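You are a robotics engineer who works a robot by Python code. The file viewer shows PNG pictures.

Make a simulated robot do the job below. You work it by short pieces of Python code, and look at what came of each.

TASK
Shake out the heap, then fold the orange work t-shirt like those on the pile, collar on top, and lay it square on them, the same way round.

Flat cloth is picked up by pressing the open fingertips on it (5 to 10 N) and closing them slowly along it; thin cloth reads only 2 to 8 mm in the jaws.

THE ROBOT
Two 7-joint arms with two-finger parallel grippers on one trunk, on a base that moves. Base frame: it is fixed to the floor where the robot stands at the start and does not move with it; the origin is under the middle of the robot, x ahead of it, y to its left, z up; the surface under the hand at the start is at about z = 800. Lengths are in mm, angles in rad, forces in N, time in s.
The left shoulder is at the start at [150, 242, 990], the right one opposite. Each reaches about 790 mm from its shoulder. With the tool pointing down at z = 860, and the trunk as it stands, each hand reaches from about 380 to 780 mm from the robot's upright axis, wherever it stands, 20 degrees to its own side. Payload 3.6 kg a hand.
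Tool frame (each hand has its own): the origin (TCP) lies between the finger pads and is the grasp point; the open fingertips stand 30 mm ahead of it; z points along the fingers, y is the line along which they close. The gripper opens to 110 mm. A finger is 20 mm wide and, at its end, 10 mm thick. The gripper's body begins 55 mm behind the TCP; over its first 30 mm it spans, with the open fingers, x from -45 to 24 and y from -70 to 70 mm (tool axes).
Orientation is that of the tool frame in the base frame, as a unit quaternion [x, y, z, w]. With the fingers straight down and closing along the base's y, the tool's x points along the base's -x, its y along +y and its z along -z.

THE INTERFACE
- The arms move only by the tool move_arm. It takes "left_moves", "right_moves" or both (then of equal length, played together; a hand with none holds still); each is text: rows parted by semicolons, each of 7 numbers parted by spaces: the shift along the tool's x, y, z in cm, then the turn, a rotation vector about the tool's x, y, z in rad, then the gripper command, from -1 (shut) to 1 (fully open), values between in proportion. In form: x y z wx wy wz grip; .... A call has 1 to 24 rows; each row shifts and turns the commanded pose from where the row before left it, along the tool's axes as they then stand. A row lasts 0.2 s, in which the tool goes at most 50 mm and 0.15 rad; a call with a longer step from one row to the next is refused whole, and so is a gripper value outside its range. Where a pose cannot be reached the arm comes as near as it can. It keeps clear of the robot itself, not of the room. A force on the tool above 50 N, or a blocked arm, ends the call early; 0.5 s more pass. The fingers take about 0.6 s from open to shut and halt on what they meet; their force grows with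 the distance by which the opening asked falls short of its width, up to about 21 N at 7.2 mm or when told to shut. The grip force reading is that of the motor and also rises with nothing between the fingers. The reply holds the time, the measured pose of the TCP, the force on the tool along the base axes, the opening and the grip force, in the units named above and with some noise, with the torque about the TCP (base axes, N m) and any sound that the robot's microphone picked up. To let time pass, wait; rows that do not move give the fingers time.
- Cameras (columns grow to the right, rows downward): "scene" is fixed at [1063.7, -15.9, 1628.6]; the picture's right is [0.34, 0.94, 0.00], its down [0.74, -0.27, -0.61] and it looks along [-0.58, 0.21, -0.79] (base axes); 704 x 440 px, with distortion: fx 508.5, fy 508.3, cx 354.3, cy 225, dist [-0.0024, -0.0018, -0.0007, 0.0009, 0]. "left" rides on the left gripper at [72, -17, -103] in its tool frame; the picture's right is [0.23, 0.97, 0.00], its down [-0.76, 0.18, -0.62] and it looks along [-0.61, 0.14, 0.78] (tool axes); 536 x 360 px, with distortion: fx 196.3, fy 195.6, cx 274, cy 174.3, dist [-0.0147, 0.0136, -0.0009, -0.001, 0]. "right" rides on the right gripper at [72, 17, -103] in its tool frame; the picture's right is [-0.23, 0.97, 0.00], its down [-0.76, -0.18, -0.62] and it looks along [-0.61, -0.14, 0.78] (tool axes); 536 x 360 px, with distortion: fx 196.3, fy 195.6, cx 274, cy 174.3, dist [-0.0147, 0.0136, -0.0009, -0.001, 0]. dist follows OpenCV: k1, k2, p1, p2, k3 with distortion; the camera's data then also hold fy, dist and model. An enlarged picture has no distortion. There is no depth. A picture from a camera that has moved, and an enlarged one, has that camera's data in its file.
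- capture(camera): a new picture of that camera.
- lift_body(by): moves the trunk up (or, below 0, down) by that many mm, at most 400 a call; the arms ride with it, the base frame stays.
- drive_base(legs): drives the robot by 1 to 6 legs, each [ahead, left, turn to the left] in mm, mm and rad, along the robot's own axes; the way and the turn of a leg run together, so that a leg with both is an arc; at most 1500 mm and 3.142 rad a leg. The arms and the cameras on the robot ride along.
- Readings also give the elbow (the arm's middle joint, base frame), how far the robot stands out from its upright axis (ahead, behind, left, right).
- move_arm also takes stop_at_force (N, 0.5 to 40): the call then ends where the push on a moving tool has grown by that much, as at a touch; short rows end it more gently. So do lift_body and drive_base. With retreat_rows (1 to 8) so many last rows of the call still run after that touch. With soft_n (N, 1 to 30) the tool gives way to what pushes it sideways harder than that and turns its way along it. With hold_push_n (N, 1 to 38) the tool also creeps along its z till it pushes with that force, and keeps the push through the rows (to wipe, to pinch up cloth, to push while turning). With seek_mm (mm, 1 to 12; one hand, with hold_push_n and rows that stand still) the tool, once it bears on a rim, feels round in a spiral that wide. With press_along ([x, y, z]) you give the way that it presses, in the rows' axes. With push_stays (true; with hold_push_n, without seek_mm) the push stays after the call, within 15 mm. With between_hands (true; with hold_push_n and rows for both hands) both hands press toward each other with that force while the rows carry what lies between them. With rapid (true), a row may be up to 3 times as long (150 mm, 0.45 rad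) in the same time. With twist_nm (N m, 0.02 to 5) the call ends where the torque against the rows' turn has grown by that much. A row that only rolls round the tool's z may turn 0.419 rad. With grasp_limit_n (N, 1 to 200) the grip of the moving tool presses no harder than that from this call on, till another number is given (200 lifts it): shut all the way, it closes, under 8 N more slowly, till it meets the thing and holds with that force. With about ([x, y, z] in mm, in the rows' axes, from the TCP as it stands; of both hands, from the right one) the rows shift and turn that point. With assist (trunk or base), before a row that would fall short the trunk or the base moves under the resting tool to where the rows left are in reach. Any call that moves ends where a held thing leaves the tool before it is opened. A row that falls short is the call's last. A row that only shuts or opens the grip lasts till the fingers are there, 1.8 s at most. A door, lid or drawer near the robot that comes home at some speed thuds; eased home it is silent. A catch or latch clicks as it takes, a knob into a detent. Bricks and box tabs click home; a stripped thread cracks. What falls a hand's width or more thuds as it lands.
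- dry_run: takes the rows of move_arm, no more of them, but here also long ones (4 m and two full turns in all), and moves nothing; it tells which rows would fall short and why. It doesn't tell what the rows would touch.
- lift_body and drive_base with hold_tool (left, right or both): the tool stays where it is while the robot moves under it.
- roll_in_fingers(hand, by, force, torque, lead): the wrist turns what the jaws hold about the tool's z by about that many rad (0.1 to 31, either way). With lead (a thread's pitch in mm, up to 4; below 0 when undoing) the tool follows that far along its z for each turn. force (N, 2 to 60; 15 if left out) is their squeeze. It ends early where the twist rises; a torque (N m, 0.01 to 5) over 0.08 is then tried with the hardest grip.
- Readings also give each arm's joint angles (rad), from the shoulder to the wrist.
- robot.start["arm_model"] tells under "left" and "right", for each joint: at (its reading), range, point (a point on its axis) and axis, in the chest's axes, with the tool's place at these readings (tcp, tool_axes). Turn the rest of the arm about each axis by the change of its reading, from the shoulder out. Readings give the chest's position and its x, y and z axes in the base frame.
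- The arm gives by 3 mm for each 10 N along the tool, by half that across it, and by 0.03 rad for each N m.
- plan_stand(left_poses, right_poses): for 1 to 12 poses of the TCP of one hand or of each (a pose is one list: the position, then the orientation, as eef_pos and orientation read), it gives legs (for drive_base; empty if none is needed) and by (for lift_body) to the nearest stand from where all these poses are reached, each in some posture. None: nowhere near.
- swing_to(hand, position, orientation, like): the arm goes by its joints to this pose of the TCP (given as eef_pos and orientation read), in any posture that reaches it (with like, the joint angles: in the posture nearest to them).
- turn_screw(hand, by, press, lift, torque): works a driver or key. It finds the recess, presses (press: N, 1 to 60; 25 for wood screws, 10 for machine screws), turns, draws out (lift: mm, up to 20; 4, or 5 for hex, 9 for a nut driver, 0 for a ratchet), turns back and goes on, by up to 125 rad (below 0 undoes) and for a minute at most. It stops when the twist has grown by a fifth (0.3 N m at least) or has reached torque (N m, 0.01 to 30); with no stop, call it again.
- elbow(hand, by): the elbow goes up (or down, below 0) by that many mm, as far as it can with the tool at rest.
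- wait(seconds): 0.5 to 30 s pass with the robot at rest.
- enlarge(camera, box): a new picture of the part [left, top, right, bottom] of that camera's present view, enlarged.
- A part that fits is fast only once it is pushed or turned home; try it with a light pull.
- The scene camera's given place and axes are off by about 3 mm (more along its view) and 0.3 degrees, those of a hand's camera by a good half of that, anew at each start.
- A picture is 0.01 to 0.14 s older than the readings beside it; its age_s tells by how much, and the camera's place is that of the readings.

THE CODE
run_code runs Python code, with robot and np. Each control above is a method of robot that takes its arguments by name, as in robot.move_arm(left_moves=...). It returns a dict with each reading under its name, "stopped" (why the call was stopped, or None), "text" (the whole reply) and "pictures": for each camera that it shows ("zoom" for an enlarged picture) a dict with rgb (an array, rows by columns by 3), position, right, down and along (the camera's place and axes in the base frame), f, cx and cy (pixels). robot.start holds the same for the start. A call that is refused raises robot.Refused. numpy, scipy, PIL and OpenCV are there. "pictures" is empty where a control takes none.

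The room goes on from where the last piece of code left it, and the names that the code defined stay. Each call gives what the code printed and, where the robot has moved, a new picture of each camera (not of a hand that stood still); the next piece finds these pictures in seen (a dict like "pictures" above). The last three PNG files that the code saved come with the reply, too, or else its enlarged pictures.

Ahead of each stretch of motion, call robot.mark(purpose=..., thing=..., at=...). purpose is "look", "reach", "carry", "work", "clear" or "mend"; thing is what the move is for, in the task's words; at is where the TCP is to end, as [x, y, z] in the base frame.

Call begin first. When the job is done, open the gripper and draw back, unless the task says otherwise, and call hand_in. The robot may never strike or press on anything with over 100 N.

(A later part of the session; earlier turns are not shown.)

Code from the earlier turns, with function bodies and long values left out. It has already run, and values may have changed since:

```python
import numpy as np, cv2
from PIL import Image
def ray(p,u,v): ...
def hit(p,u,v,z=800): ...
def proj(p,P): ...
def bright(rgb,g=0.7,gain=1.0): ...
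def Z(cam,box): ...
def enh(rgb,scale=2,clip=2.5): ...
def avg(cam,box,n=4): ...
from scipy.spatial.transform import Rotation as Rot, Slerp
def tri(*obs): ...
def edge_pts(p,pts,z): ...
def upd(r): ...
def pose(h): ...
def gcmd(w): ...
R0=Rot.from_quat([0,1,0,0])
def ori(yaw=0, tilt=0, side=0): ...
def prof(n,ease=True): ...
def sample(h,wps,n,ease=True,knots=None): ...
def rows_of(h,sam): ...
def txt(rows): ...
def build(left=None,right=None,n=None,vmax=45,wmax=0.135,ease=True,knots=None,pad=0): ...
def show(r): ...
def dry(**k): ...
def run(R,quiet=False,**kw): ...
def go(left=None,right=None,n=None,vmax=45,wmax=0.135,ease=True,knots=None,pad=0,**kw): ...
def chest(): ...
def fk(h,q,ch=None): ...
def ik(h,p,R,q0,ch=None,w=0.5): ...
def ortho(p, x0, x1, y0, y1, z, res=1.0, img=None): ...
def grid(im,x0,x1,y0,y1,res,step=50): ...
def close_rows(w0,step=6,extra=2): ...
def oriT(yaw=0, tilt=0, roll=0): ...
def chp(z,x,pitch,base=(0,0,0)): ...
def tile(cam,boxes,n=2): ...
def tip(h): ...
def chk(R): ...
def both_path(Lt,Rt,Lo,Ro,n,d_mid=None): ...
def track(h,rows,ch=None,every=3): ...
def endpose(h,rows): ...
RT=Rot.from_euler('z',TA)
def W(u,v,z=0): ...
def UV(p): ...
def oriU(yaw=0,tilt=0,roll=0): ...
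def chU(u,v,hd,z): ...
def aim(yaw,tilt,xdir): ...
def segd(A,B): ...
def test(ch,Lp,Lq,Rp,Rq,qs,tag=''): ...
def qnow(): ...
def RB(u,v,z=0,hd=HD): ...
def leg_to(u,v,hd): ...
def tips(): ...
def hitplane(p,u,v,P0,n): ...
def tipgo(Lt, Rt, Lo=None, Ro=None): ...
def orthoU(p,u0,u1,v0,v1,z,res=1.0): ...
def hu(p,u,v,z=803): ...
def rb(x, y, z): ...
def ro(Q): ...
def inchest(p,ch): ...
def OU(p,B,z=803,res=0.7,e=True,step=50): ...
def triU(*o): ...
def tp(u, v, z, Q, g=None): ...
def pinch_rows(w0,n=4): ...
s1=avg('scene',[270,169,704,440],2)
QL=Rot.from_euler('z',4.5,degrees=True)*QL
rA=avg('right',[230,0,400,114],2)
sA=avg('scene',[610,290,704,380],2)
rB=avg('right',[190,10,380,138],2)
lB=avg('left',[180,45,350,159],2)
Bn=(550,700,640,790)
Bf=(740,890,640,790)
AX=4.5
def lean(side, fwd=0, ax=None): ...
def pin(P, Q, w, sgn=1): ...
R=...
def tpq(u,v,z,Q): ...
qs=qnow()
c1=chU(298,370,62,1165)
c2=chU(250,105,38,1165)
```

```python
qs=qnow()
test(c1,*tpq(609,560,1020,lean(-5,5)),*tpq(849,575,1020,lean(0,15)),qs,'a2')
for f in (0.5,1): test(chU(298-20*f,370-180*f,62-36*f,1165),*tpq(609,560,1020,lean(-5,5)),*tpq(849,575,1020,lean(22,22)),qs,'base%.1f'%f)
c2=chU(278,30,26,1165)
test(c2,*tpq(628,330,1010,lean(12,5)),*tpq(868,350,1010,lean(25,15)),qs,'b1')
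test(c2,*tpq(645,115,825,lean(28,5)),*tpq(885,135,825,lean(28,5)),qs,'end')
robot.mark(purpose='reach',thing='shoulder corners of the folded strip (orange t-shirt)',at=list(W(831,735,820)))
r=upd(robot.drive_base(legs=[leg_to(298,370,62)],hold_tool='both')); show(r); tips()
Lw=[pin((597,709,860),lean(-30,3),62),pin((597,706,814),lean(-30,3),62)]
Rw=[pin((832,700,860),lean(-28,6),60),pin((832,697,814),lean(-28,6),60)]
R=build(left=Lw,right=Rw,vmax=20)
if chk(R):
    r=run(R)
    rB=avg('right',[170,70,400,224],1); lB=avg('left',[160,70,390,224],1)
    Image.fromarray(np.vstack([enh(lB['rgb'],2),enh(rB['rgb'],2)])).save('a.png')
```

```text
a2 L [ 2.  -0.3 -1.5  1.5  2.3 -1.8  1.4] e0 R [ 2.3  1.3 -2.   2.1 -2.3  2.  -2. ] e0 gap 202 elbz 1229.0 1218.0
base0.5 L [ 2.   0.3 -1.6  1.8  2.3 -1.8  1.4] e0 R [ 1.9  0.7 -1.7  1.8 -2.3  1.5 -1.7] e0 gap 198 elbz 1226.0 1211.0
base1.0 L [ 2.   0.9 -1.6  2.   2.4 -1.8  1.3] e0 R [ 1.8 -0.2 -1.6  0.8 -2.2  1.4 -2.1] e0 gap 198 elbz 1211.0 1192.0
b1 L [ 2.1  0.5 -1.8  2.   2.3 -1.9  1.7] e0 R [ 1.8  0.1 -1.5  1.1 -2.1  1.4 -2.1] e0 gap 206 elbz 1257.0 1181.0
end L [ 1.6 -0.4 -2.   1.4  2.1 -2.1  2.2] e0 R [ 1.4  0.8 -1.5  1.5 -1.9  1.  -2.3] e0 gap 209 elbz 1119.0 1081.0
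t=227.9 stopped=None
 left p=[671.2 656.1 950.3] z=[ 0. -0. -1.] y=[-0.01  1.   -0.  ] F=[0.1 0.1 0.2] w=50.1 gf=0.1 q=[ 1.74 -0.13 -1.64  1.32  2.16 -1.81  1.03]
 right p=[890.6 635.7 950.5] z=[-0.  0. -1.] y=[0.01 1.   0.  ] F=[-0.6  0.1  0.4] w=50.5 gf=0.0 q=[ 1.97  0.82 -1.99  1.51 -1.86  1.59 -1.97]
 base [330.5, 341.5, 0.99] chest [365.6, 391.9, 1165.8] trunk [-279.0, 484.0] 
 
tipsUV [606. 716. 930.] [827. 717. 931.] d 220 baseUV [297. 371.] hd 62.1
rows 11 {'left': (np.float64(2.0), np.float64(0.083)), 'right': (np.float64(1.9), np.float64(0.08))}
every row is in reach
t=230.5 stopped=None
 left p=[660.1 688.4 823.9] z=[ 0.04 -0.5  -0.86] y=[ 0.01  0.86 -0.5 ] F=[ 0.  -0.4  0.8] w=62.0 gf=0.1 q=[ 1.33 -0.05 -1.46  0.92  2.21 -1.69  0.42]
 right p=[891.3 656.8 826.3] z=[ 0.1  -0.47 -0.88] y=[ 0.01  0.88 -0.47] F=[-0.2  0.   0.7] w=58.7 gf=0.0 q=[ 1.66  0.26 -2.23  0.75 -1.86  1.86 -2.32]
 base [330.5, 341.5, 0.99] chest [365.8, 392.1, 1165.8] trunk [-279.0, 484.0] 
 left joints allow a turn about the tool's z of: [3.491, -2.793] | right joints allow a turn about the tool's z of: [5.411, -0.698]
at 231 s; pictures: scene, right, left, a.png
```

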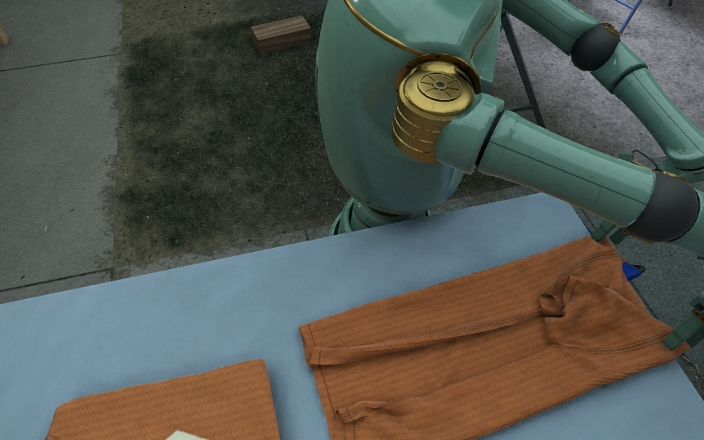

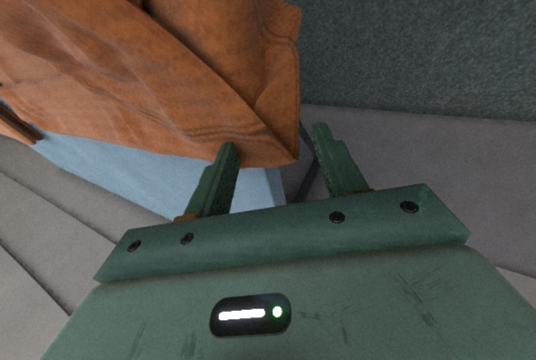

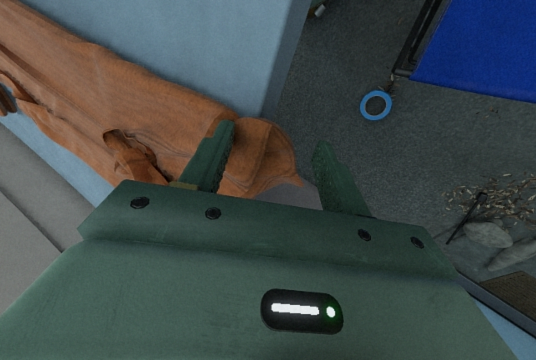

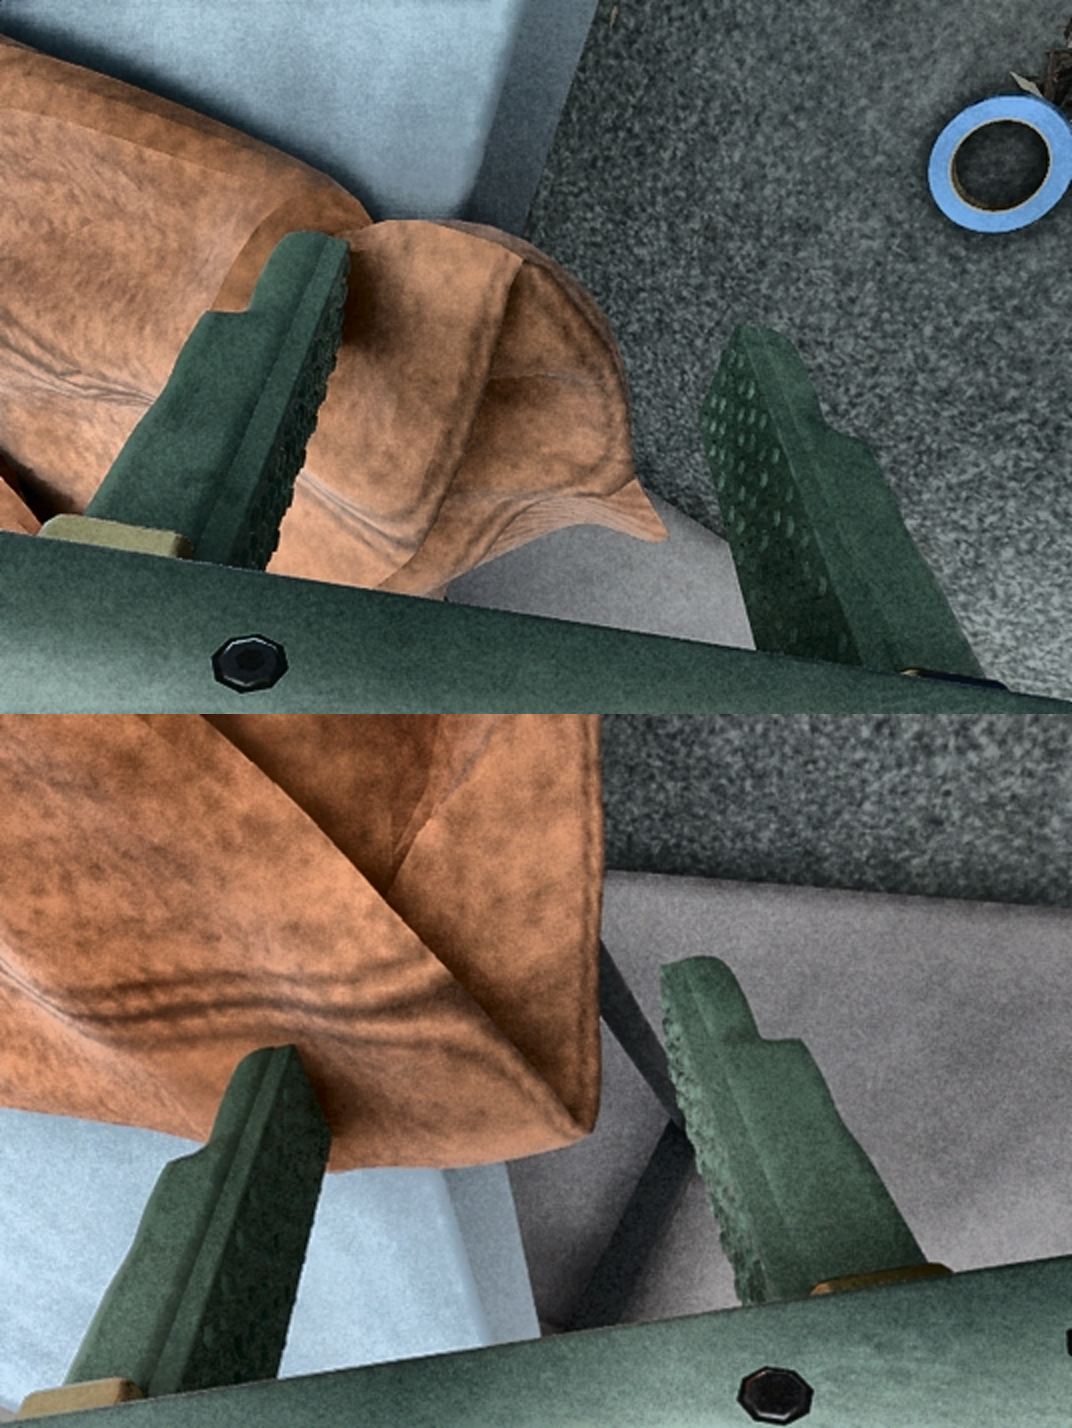

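```python
def scoop_rows(w0,sgn=1,n=6,wend=7,pre=4):
    ws=np.linspace(w0,wend,n+1); rows=[np.r_[np.zeros(6),gcmd(w0)]]*pre
    for i in range(n): rows.append(np.r_[0,-sgn*(ws[i]-ws[i+1])/20,0,0,0,0,gcmd(ws[i+1]) if i<n-1 else -1])
    rows+= [np.r_[np.zeros(6),-1]]*2
    return np.array(rows)
r=run({'left':scoop_rows(62,n=8),'right':scoop_rows(59,n=8)},hold_push_n=4)
tips()
rB=avg('right',[170,70,400,224],1); lB=avg('left',[160,70,390,224],1)
Image.fromarray(np.vstack([enh(lB['rgb'],2),enh(rB['rgb'],2)])).save('a.png')
```

```text
t=235.5 stopped=None
 left p=[659.5 668.7 829.9] z=[ 0.05 -0.49 -0.87] y=[ 0.01  0.87 -0.49] F=[ 2.8 12.6 -0.6] w=8.3 gf=19.1 q=[ 1.33 -0.03 -1.48  1.05  2.17 -1.65  0.51]
 right p=[891.9 637.8 834.1] z=[ 0.1  -0.45 -0.89] y=[ 0.01  0.89 -0.45] F=[-0.4 15.2  0. ] w=8.5 gf=18.3 q=[ 1.73  0.38 -2.22  0.98 -1.88  1.8  -2.2 ]
 base [330.5, 341.6, 0.99] chest [366.2, 394.7, 1165.7] trunk [-279.0, 484.0] 
 left joints allow a turn about the tool's z of: [3.665, -2.793] | right joints allow a turn about the tool's z of: [5.411, -0.698]
tipsUV [596. 718. 812.] [831. 710. 816.] d 235 baseUV [297. 371.] hd 62.1
at 236 s; pictures: scene, right, left, a.png
```

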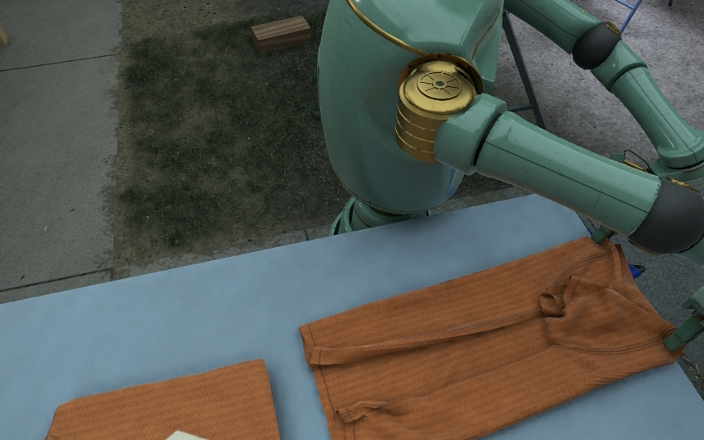

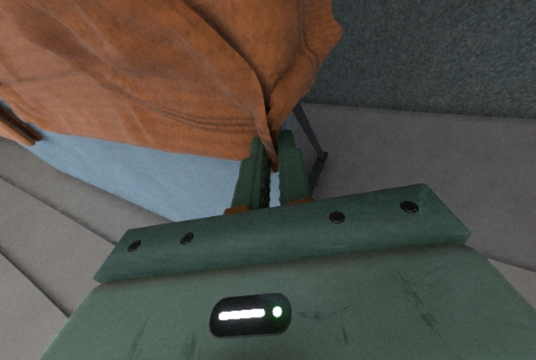

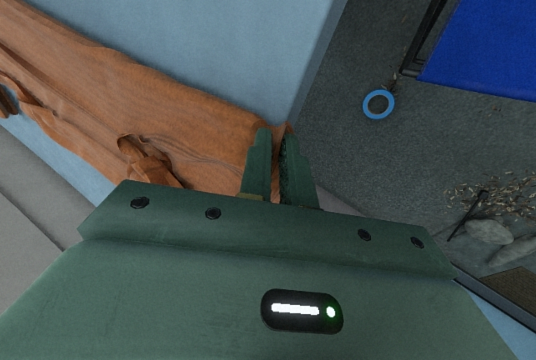

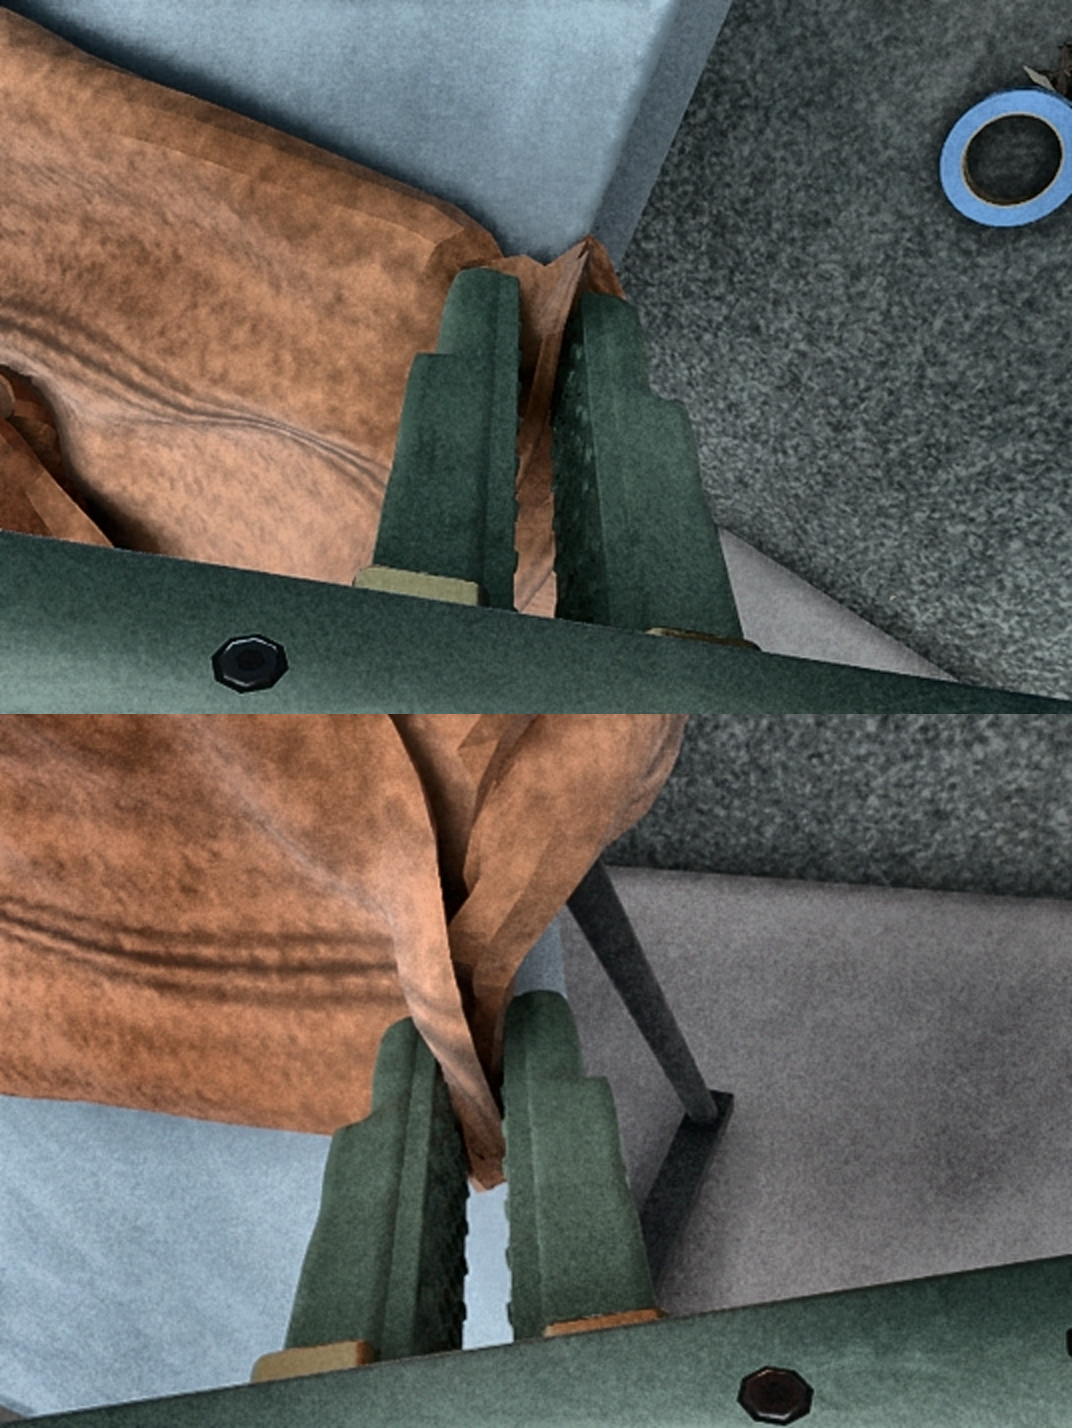

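```python
Lw=[tp(597,716,822,lean(-29,3)),tp(598,695,850,lean(-24,3)),tp(601,655,890,lean(-16,3))]
Rw=[tp(834,708,826,lean(-27,6)),tp(836,692,852,lean(-22,7)),tp(841,660,892,lean(-14,8))]
R=build(left=Lw,right=Rw,vmax=14)
if chk(R):
    robot.mark(purpose='work',thing='fold the orange t-shirt in half, collar onto hem',at=list(W(885,125,850)))
    r=run(R); tips()
    rB=avg('right',[60,0,400,228],1); lB=avg('left',[100,40,440,268],1)
    Image.fromarray(np.vstack([enh(lB['rgb'],2),enh(rB['rgb'],2)])).save('a.png')
    s1=avg('scene',[500,190,704,400],1); Image.fromarray(enh(s1['rgb'],2)).save('b.png')
```

```text
rows 13 {'left': (np.float64(1.3), np.float64(0.027)), 'right': (np.float64(1.2), np.float64(0.029))}
every row is in reach
t=239.0 stopped=None
 left p=[659.3 597.2 921.1] z=[ 0.04 -0.29 -0.95] y=[ 0.01  0.96 -0.29] F=[ 0.  -0.1  0.4] w=3.5 gf=21.0 q=[ 1.56 -0.07 -1.56  1.42  2.14 -1.66  0.97]
 right p=[894.8 580.  920.3] z=[ 0.13 -0.26 -0.96] y=[ 0.02  0.97 -0.26] F=[-0.7  0.2  0. ] w=6.0 gf=13.2 q=[ 2.02  0.77 -2.19  1.59 -1.98  1.73 -1.94]
 base [330.5, 341.5, 0.99] chest [365.7, 391.9, 1165.7] trunk [-279.0, 484.0] 
 left joints allow a turn about the tool's z of: [4.363, -2.618] | right joints allow a turn about the tool's z of: [5.411, -1.047]
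tipsUV [602. 651. 902.] [839. 657. 901.] d 238 baseUV [297. 371.] hd 62.1
at 239 s; pictures: scene, right, left, a.png, b.png
```

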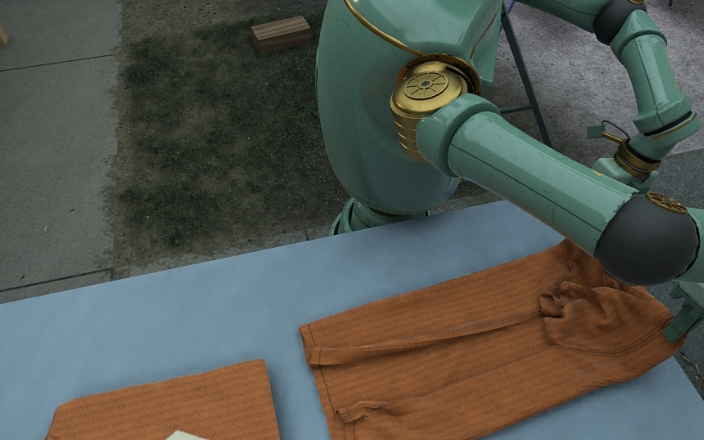

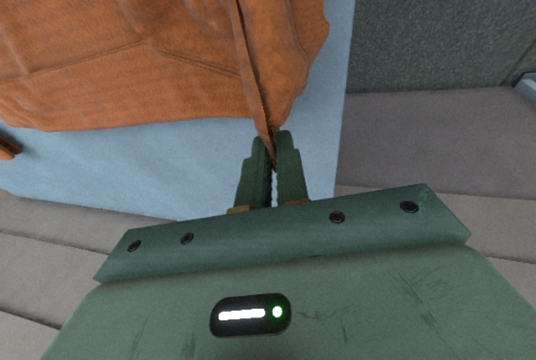

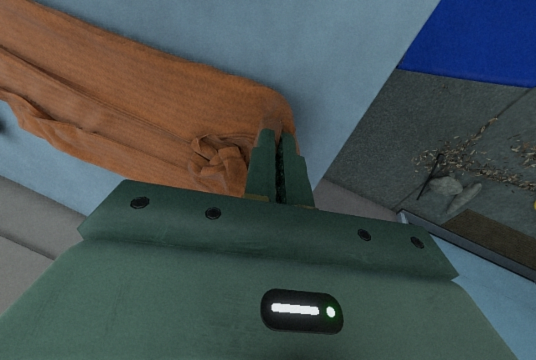

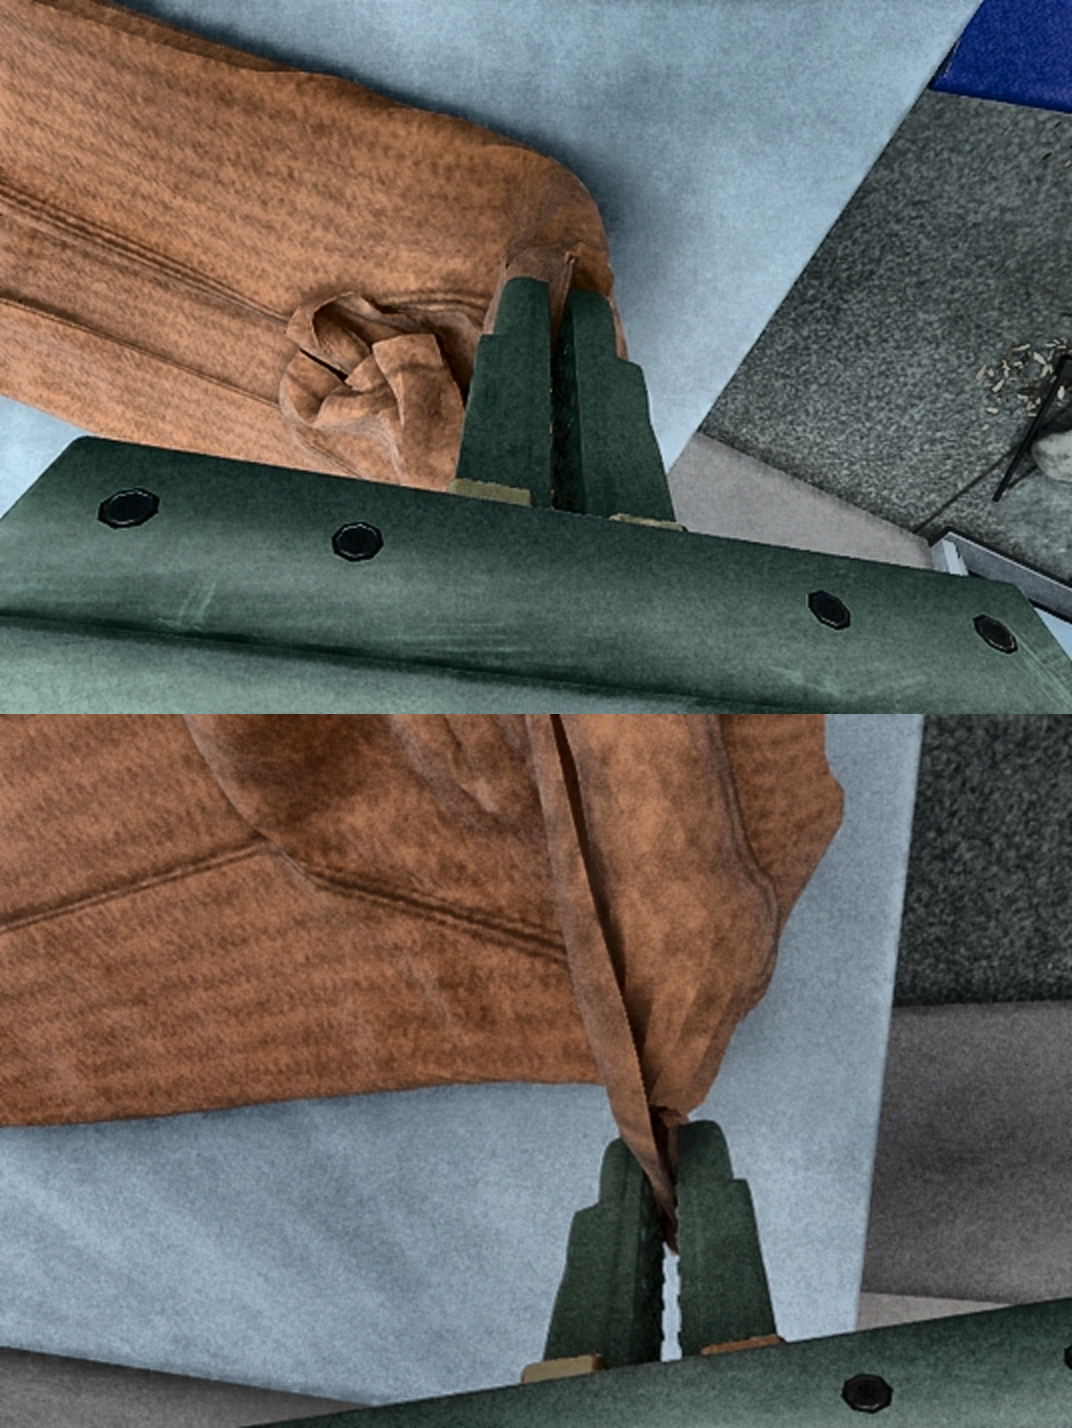

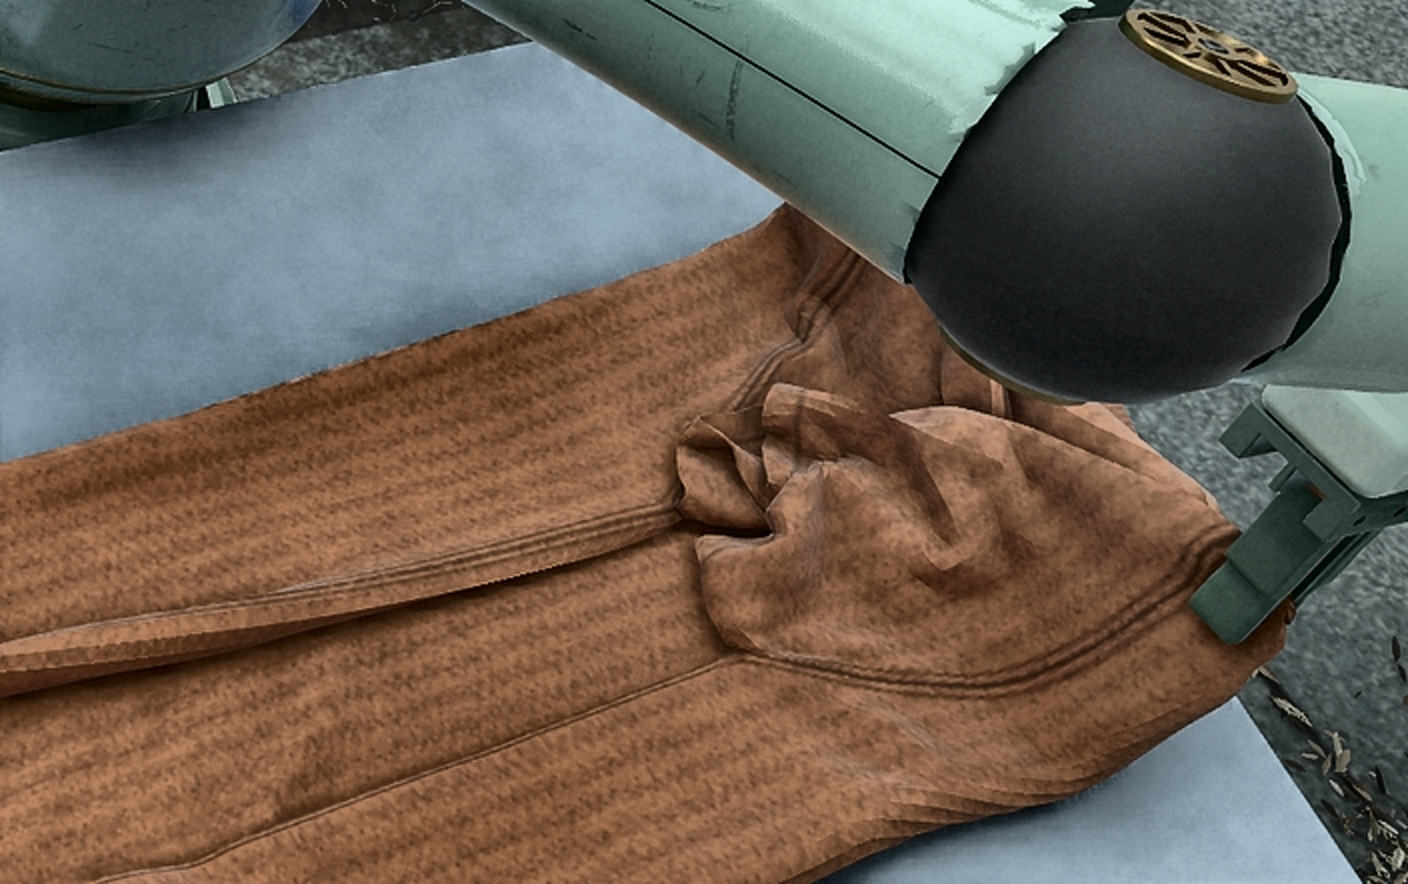

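```python
tips()
from PIL import Image
for c in ('scene','left','right'):
    r=robot.capture(camera=c); p=r['pictures'][c]
    Image.fromarray(p['rgb']).resize((p['rgb'].shape[1]*2,p['rgb'].shape[0]*2),Image.LANCZOS).save(f'/tmp/c_{c}.png')
```

```text
tipsUV [602. 651. 902.] [839. 657. 901.] d 238 baseUV [297. 371.] hd 62.1
at 239 s; pictures: c_scene.png, c_left.png, c_right.png
```

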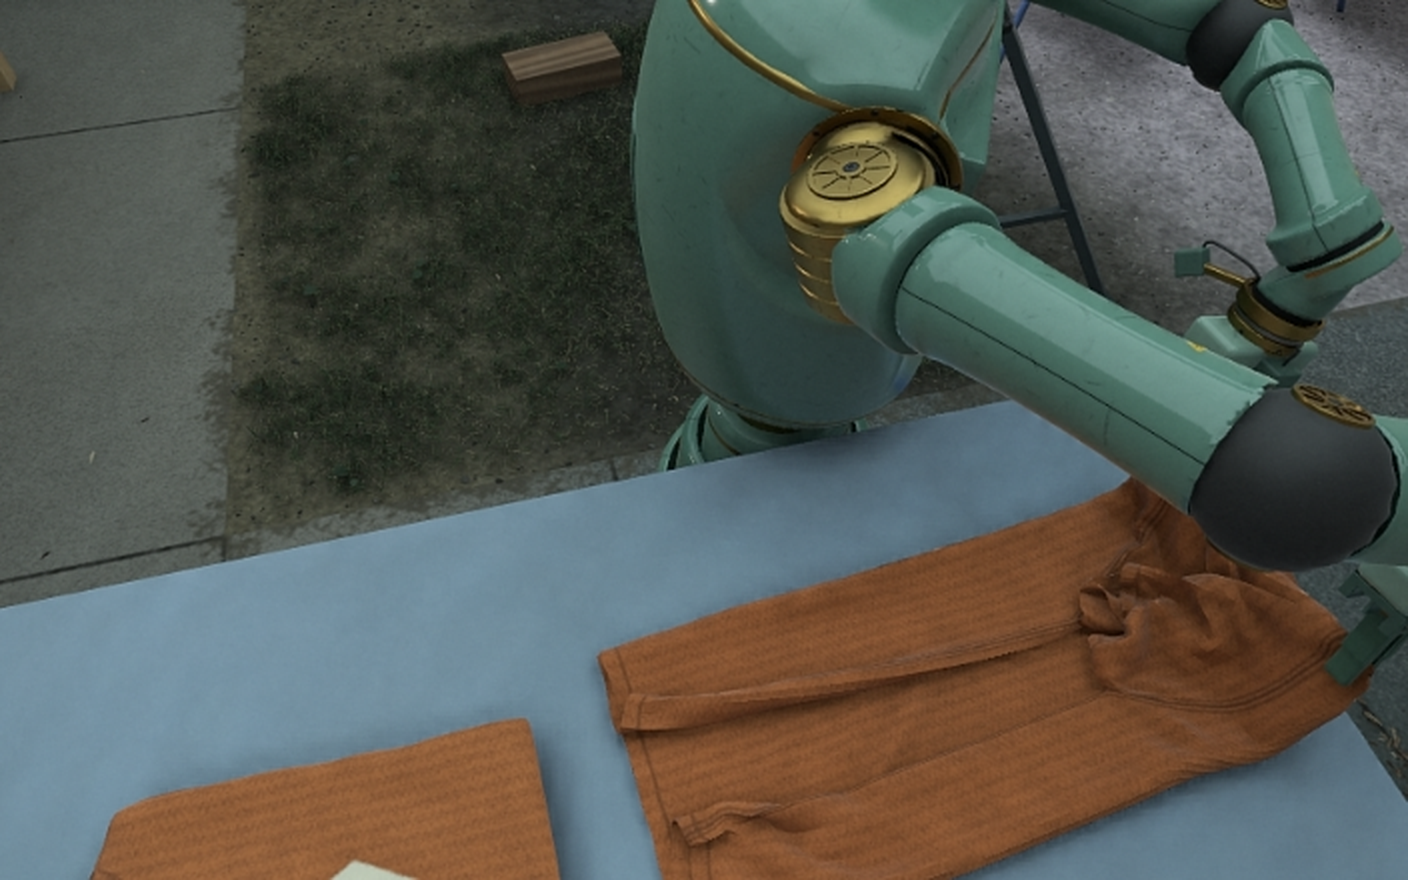

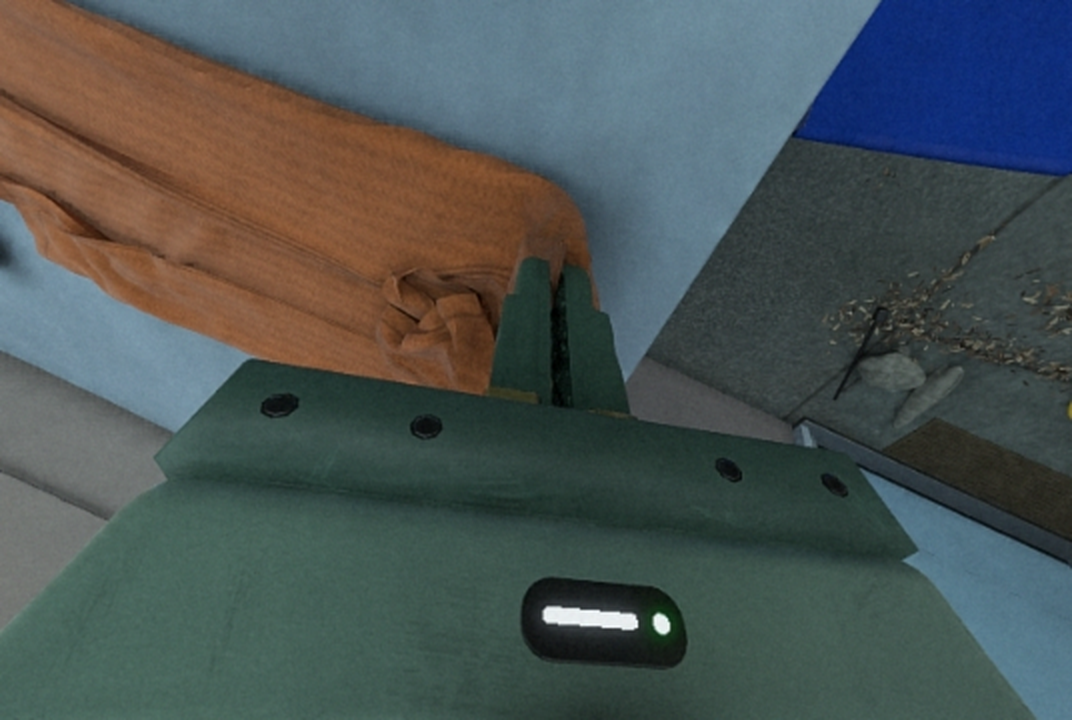

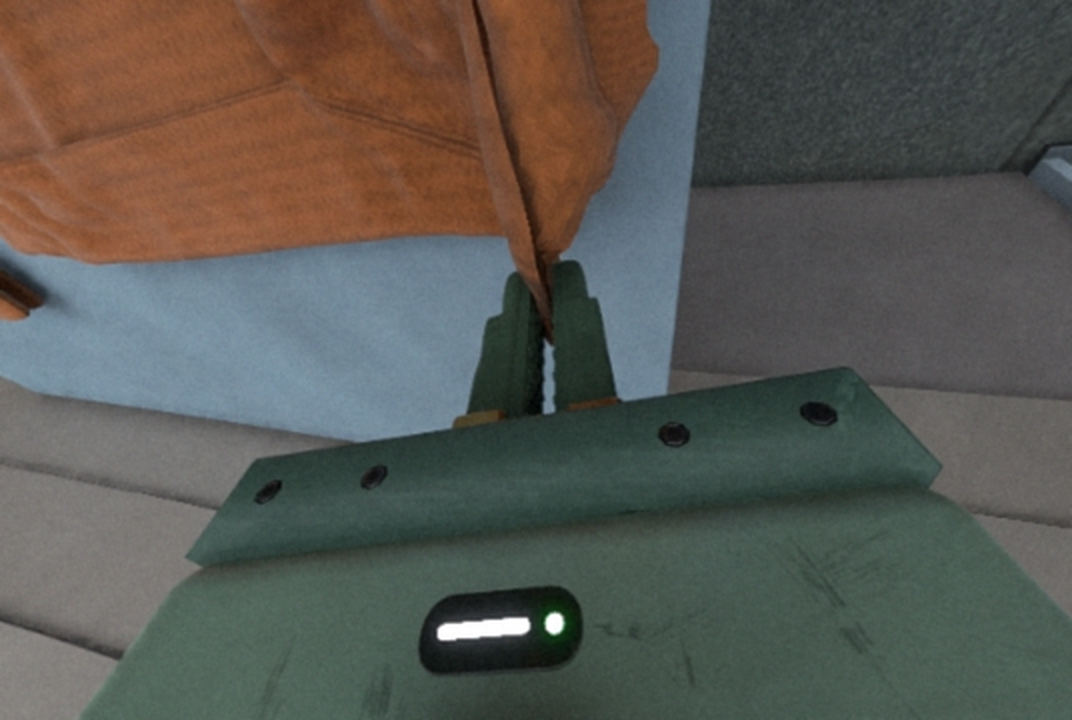

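```python
R1=build(left=[tp(609,565,1015,lean(-5,5))],right=[tp(850,578,1015,lean(22,22))])
print(chk(R1))
qs=qnow()
def seq(st):
    qs=qnow()
    for (b,L,LQ,Rr,RQ) in st:
        test(chU(*b),*tpq(*L,LQ),*tpq(*Rr,RQ),qs,str(b))
st=[((297,371,62,1165),(609,565,1015),lean(-5,5),(850,578,1015),lean(22,22))]
for s in np.linspace(0,1,5)[1:]:
    st.append(((297-19*s,371-181*s,62-36*s,1165),(609,565,1015),lean(-5,5),(850,578,1015),lean(22,22)))
st.append(((278,0,26,1165),(609,375,1015),lean(-5,5),(850,388,1015),lean(22,22)))
st.append(((278,0,26,1165),(628,310,1000),lean(12,5),(868,330,1000),lean(25,15)))
st.append(((278,0,26,1165),(638,200,920),lean(20,5),(880,220,920),lean(28,10)))
st.append(((278,0,26,1165),(645,100,825),lean(28,5),(885,120,825),lean(28,5)))
seq(st)
print(robot.start['arm_model']['left'])
```

```text
rows 8 {'left': (np.float64(2.5), np.float64(0.036)), 'right': (np.float64(2.6), np.float64(0.115))}
every row is in reach
True
(297, 371, 62, 1165) L [ 2.  -0.3 -1.5  1.5  2.3 -1.7  1.4] e0 R [ 2.3  1.5 -1.9  2.4 -2.4  1.7 -1.7] e0 gap 200 elbz 1226.0 1171.0
(np.float64(292.25), np.float64(325.75), np.float64(53.0), 1165) L [ 1.9 -0.  -1.5  1.7  2.3 -1.7  1.4] e0 R [ 2.1  1.1 -1.9  2.1 -2.3  1.5 -1.6] e0 gap 200 elbz 1226.0 1214.0
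(np.float64(287.5), np.float64(280.5), np.float64(44.0), 1165) L [ 1.9  0.3 -1.6  1.8  2.3 -1.8  1.4] e0 R [ 2.   0.7 -1.8  1.8 -2.3  1.4 -1.6] e0 gap 200 elbz 1223.0 1223.0
(np.float64(282.75), np.float64(235.25), np.float64(35.0), 1165) L [ 1.9  0.6 -1.6  1.9  2.3 -1.8  1.4] e0 R [ 1.9  0.3 -1.7  1.4 -2.2  1.4 -1.8] e0 gap 200 elbz 1218.0 1216.0
(np.float64(278.0), np.float64(190.0), np.float64(26.0), 1165) L [ 2.   0.9 -1.6  2.   2.3 -1.8  1.3] e0 R [ 1.9 -0.2 -1.7  0.7 -2.1  1.3 -2.1] e0 gap 200 elbz 1208.0 1195.0
(278, 0, 26, 1165) L [ 2.   0.9 -1.6  2.   2.3 -1.8  1.3] e0 R [ 1.9 -0.2 -1.7  0.7 -2.1  1.3 -2.1] e0 gap 200 elbz 1208.0 1195.0
(278, 0, 26, 1165) L [ 2.1  0.5 -1.8  2.   2.3 -1.9  1.7] e0 R [ 1.8  0.1 -1.6  1.  -2.   1.3 -2.1] e0 gap 205 elbz 1249.0 1185.0
(278, 0, 26, 1165) L [ 2.   0.1 -1.9  1.9  2.2 -1.9  2. ] e0 R [ 1.7  0.5 -1.6  1.4 -2.   1.2 -2.1] e0 gap 219 elbz 1223.0 1135.0
(278, 0, 26, 1165) L [ 1.7 -0.4 -2.   1.5  2.1 -1.9  2.1] e0 R [ 1.5  0.7 -1.6  1.5 -1.9  1.  -2.3] e0 gap 212 elbz 1148.0 1090.0
{'at': [2.8948, 0.89378, -1.45107, 1.95739, -1.81305, 2.77595, -2.99813], 'range': [[-1.15192, 2.96706], [-0.40143, 2.56563], [-2.56563, 2.56563], [0.03491, 2.51327], [-2.86234, 2.86234], [-2.86234, 2.86234], [-3.00197, 3.00197]], 'point': [[19.2, 173.6, 0.1], [19.2, 241.6, 0.1], [33.5, 314.6, 57.0], [69.0, 466.7, 212.4], [74.8, 400.7, 282.8], [76.7, 230.3, 379.4], [96.8, 230.0, 328.2]], 'axis': [[0.0, -1.0, -0.0001], [-0.9699, -0.0001, 0.2436], [-0.1526, -0.7794, -0.6076], [0.9856, -0.0748, -0.1515], [-0.0097, 0.87, -0.4929], [-0.0678, 0.8604, 0.5052], [-0.3653, 0.006, 0.9309]], 'slides': [False, False, False, False, False, False, False], 'tcp': [146.1, 229.2, 202.5], 'tool_axes': [[-0.9309, -0.0029, -0.3653], [-0.0005, 1.0, -0.0066], [0.3653, -0.006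, -0.9309]]}
at 239 s; pictures: scene
```

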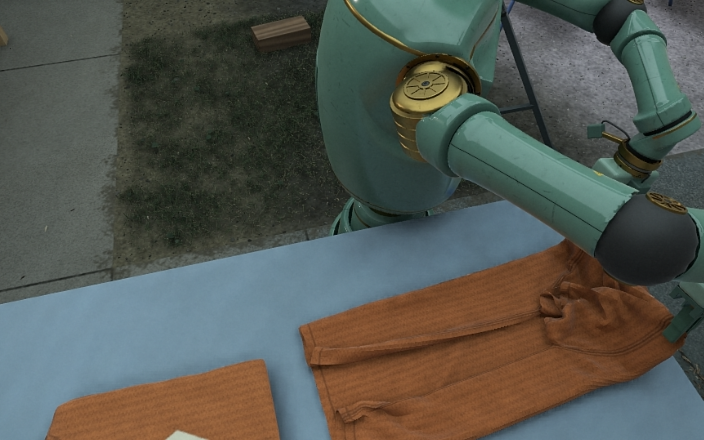

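```python
robot.mark(purpose='work',thing='fold the orange t-shirt in half, collar onto hem',at=[float(x) for x in tp(609,565,1015,lean(-5,5))[0]])
r=run(R1); tips()
for c in ('scene','left','right'):
    p=robot.capture(camera=c)['pictures'][c]
    Image.fromarray(p['rgb']).resize((p['rgb'].shape[1]*2,p['rgb'].shape[0]*2),Image.LANCZOS).save(f'/tmp/c_{c}.png')
```

```text
t=241.2 stopped=None
 left p=[ 656.3  506.8 1044.3] z=[ 0.09 -0.09 -0.99] y=[ 0.02  1.   -0.09] F=[ 0.2 -0.3  0.2] w=3.5 gf=21.2 q=[ 1.95 -0.27 -1.52  1.55  2.31 -1.74  1.36]
 right p=[ 889.6  484.2 1040.8] z=[ 0.38  0.34 -0.86] y=[0.02 0.93 0.38] F=[-0.9  0.7 -0.1] w=5.7 gf=13.1 q=[ 2.43  1.54 -2.1   2.37 -2.44  1.7  -1.74]
 base [330.5, 341.5, 0.99] chest [365.7, 391.4, 1165.7] trunk [-279.0, 484.0] 
 left joints allow a turn about the tool's z of: [4.887, -2.269] | right joints allow a turn about the tool's z of: [4.712, -1.222]
tipsUV [ 608.  565. 1024.] [ 847.  573. 1024.] d 240 baseUV [297. 371.] hd 62.1
at 242 s; pictures: scene, right, left, c_scene.png, c_left.png, c_right.png
```

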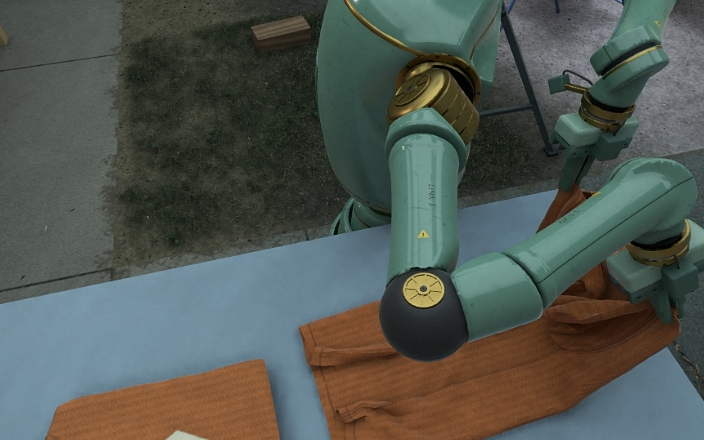

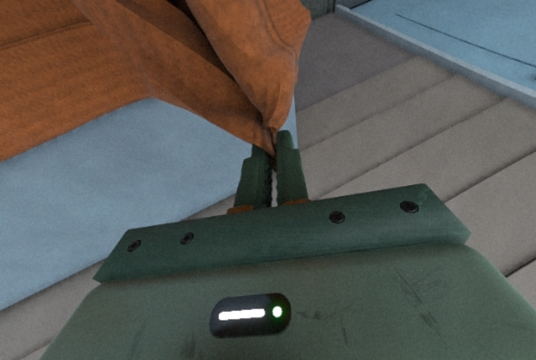

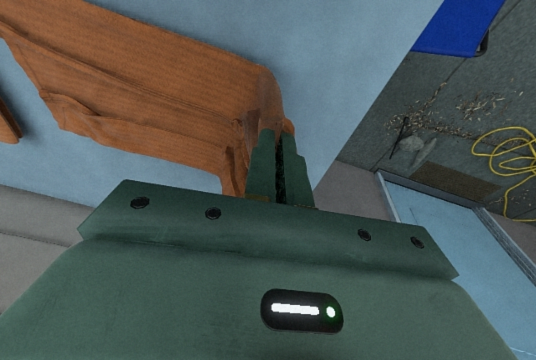

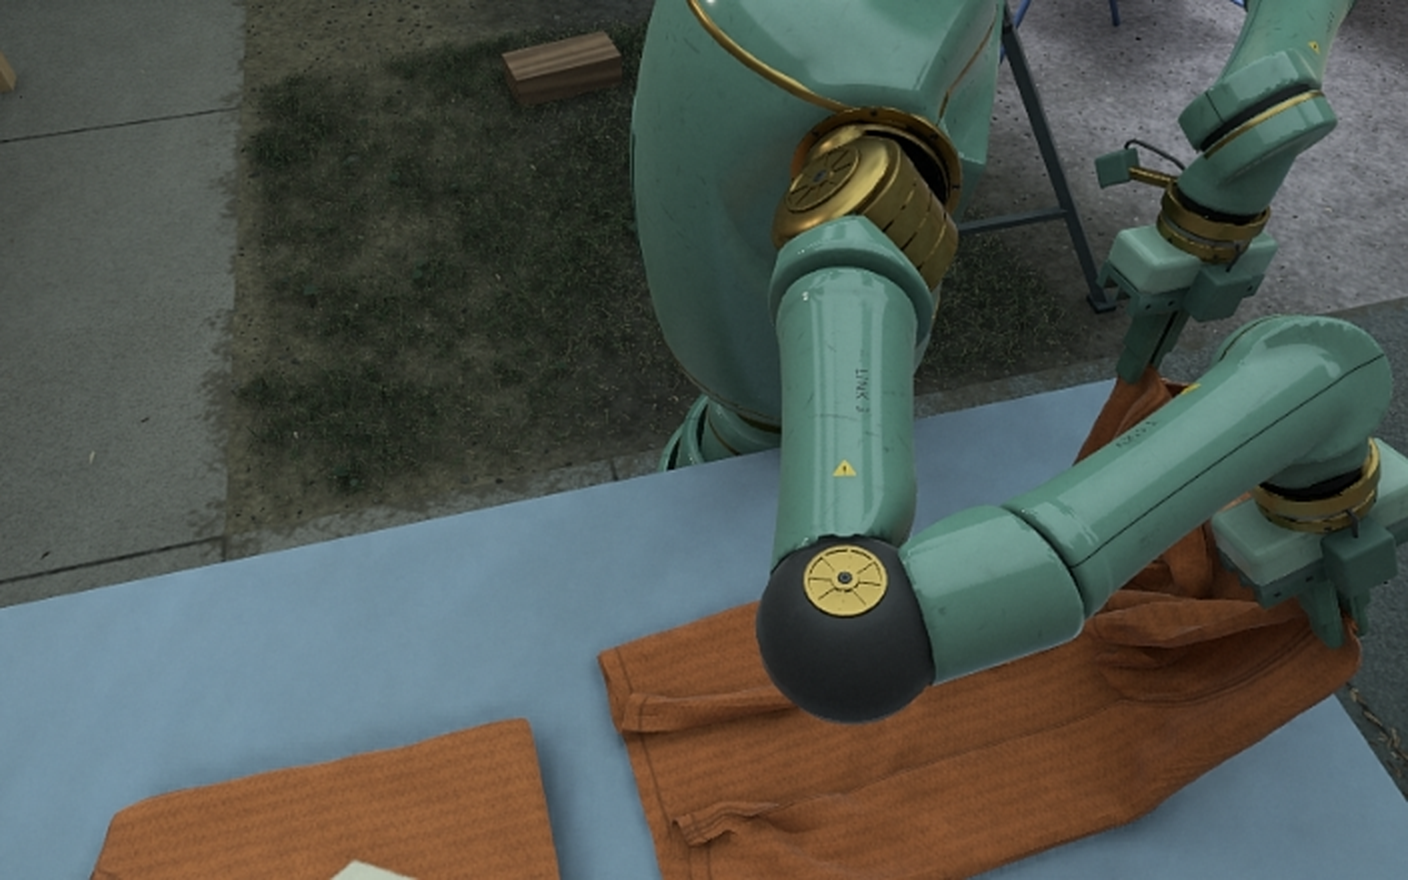

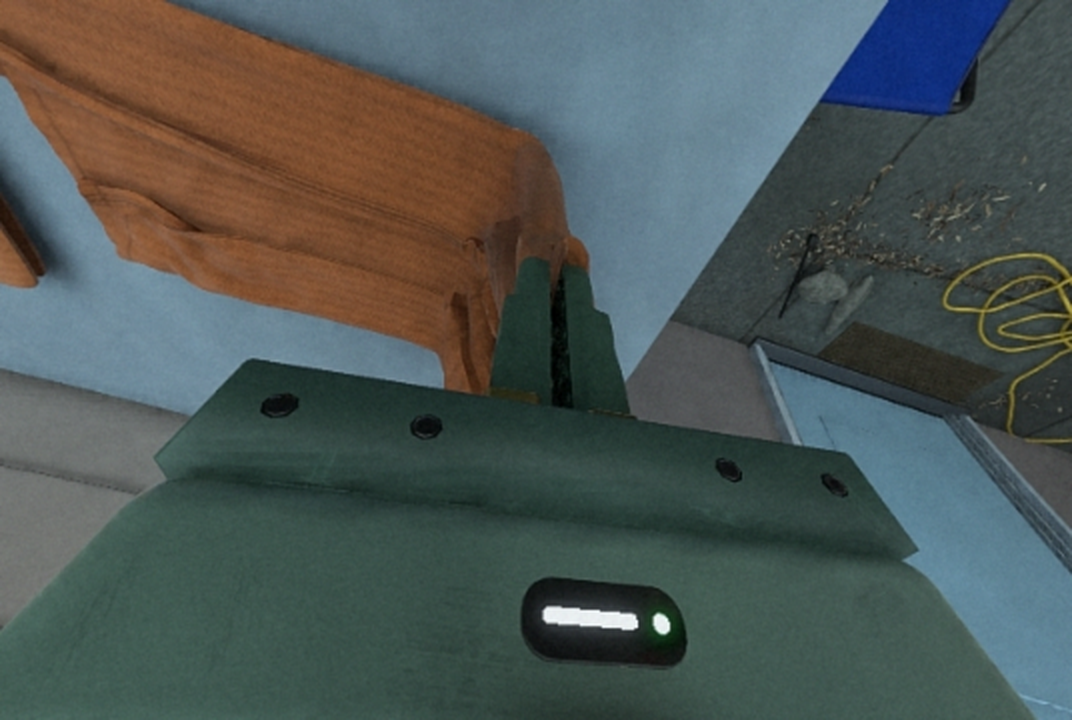

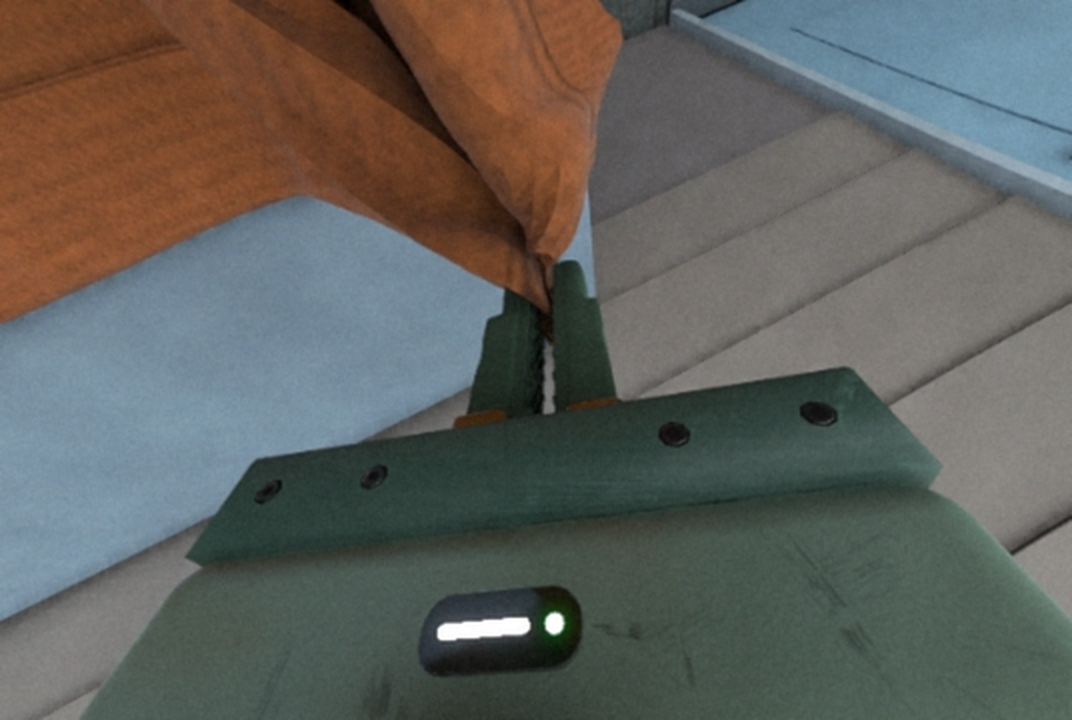

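```python
leg=leg_to(278,190,26); print(leg)
r=upd(robot.drive_base(legs=[leg],hold_tool='both')); show(r); tips()
for c in ('scene','left','right'):
    p=robot.capture(camera=c)['pictures'][c]
    Image.fromarray(p['rgb']).resize((p['rgb'].shape[1]*2,p['rgb'].shape[0]*2),Image.LANCZOS).save(f'/tmp/c_{c}.png')
```

```text
[-141.84893904440295, -118.94826482962742, -0.630462174089168]
t=247.1 stopped=None
 left p=[ 651.3  513.4 1044.5] z=[ 0.09 -0.09 -0.99] y=[ 0.    1.   -0.09] F=[ 0.3 -0.7  0.4] w=3.4 gf=20.9 q=[ 1.94  0.88 -1.59  1.99  2.33 -1.83  1.32]
 right p=[ 885.6  495.1 1041. ] z=[ 0.37  0.35 -0.86] y=[-0.    0.93  0.38] F=[-0.7  0.3  0.2] w=5.7 gf=13.0 q=[ 1.91 -0.2  -1.8   0.71 -1.9   1.26 -2.07]
 base [298.3, 161.6, 0.377] chest [354.3, 184.2, 1166.5] trunk [-280.0, 483.0] 
 
tipsUV [ 602.  571. 1025.] [ 842.  584. 1024.] d 240 baseUV [282. 189.] hd 27.0
at 248 s; pictures: scene, right, left, c_scene.png, c_left.png, c_right.png
```

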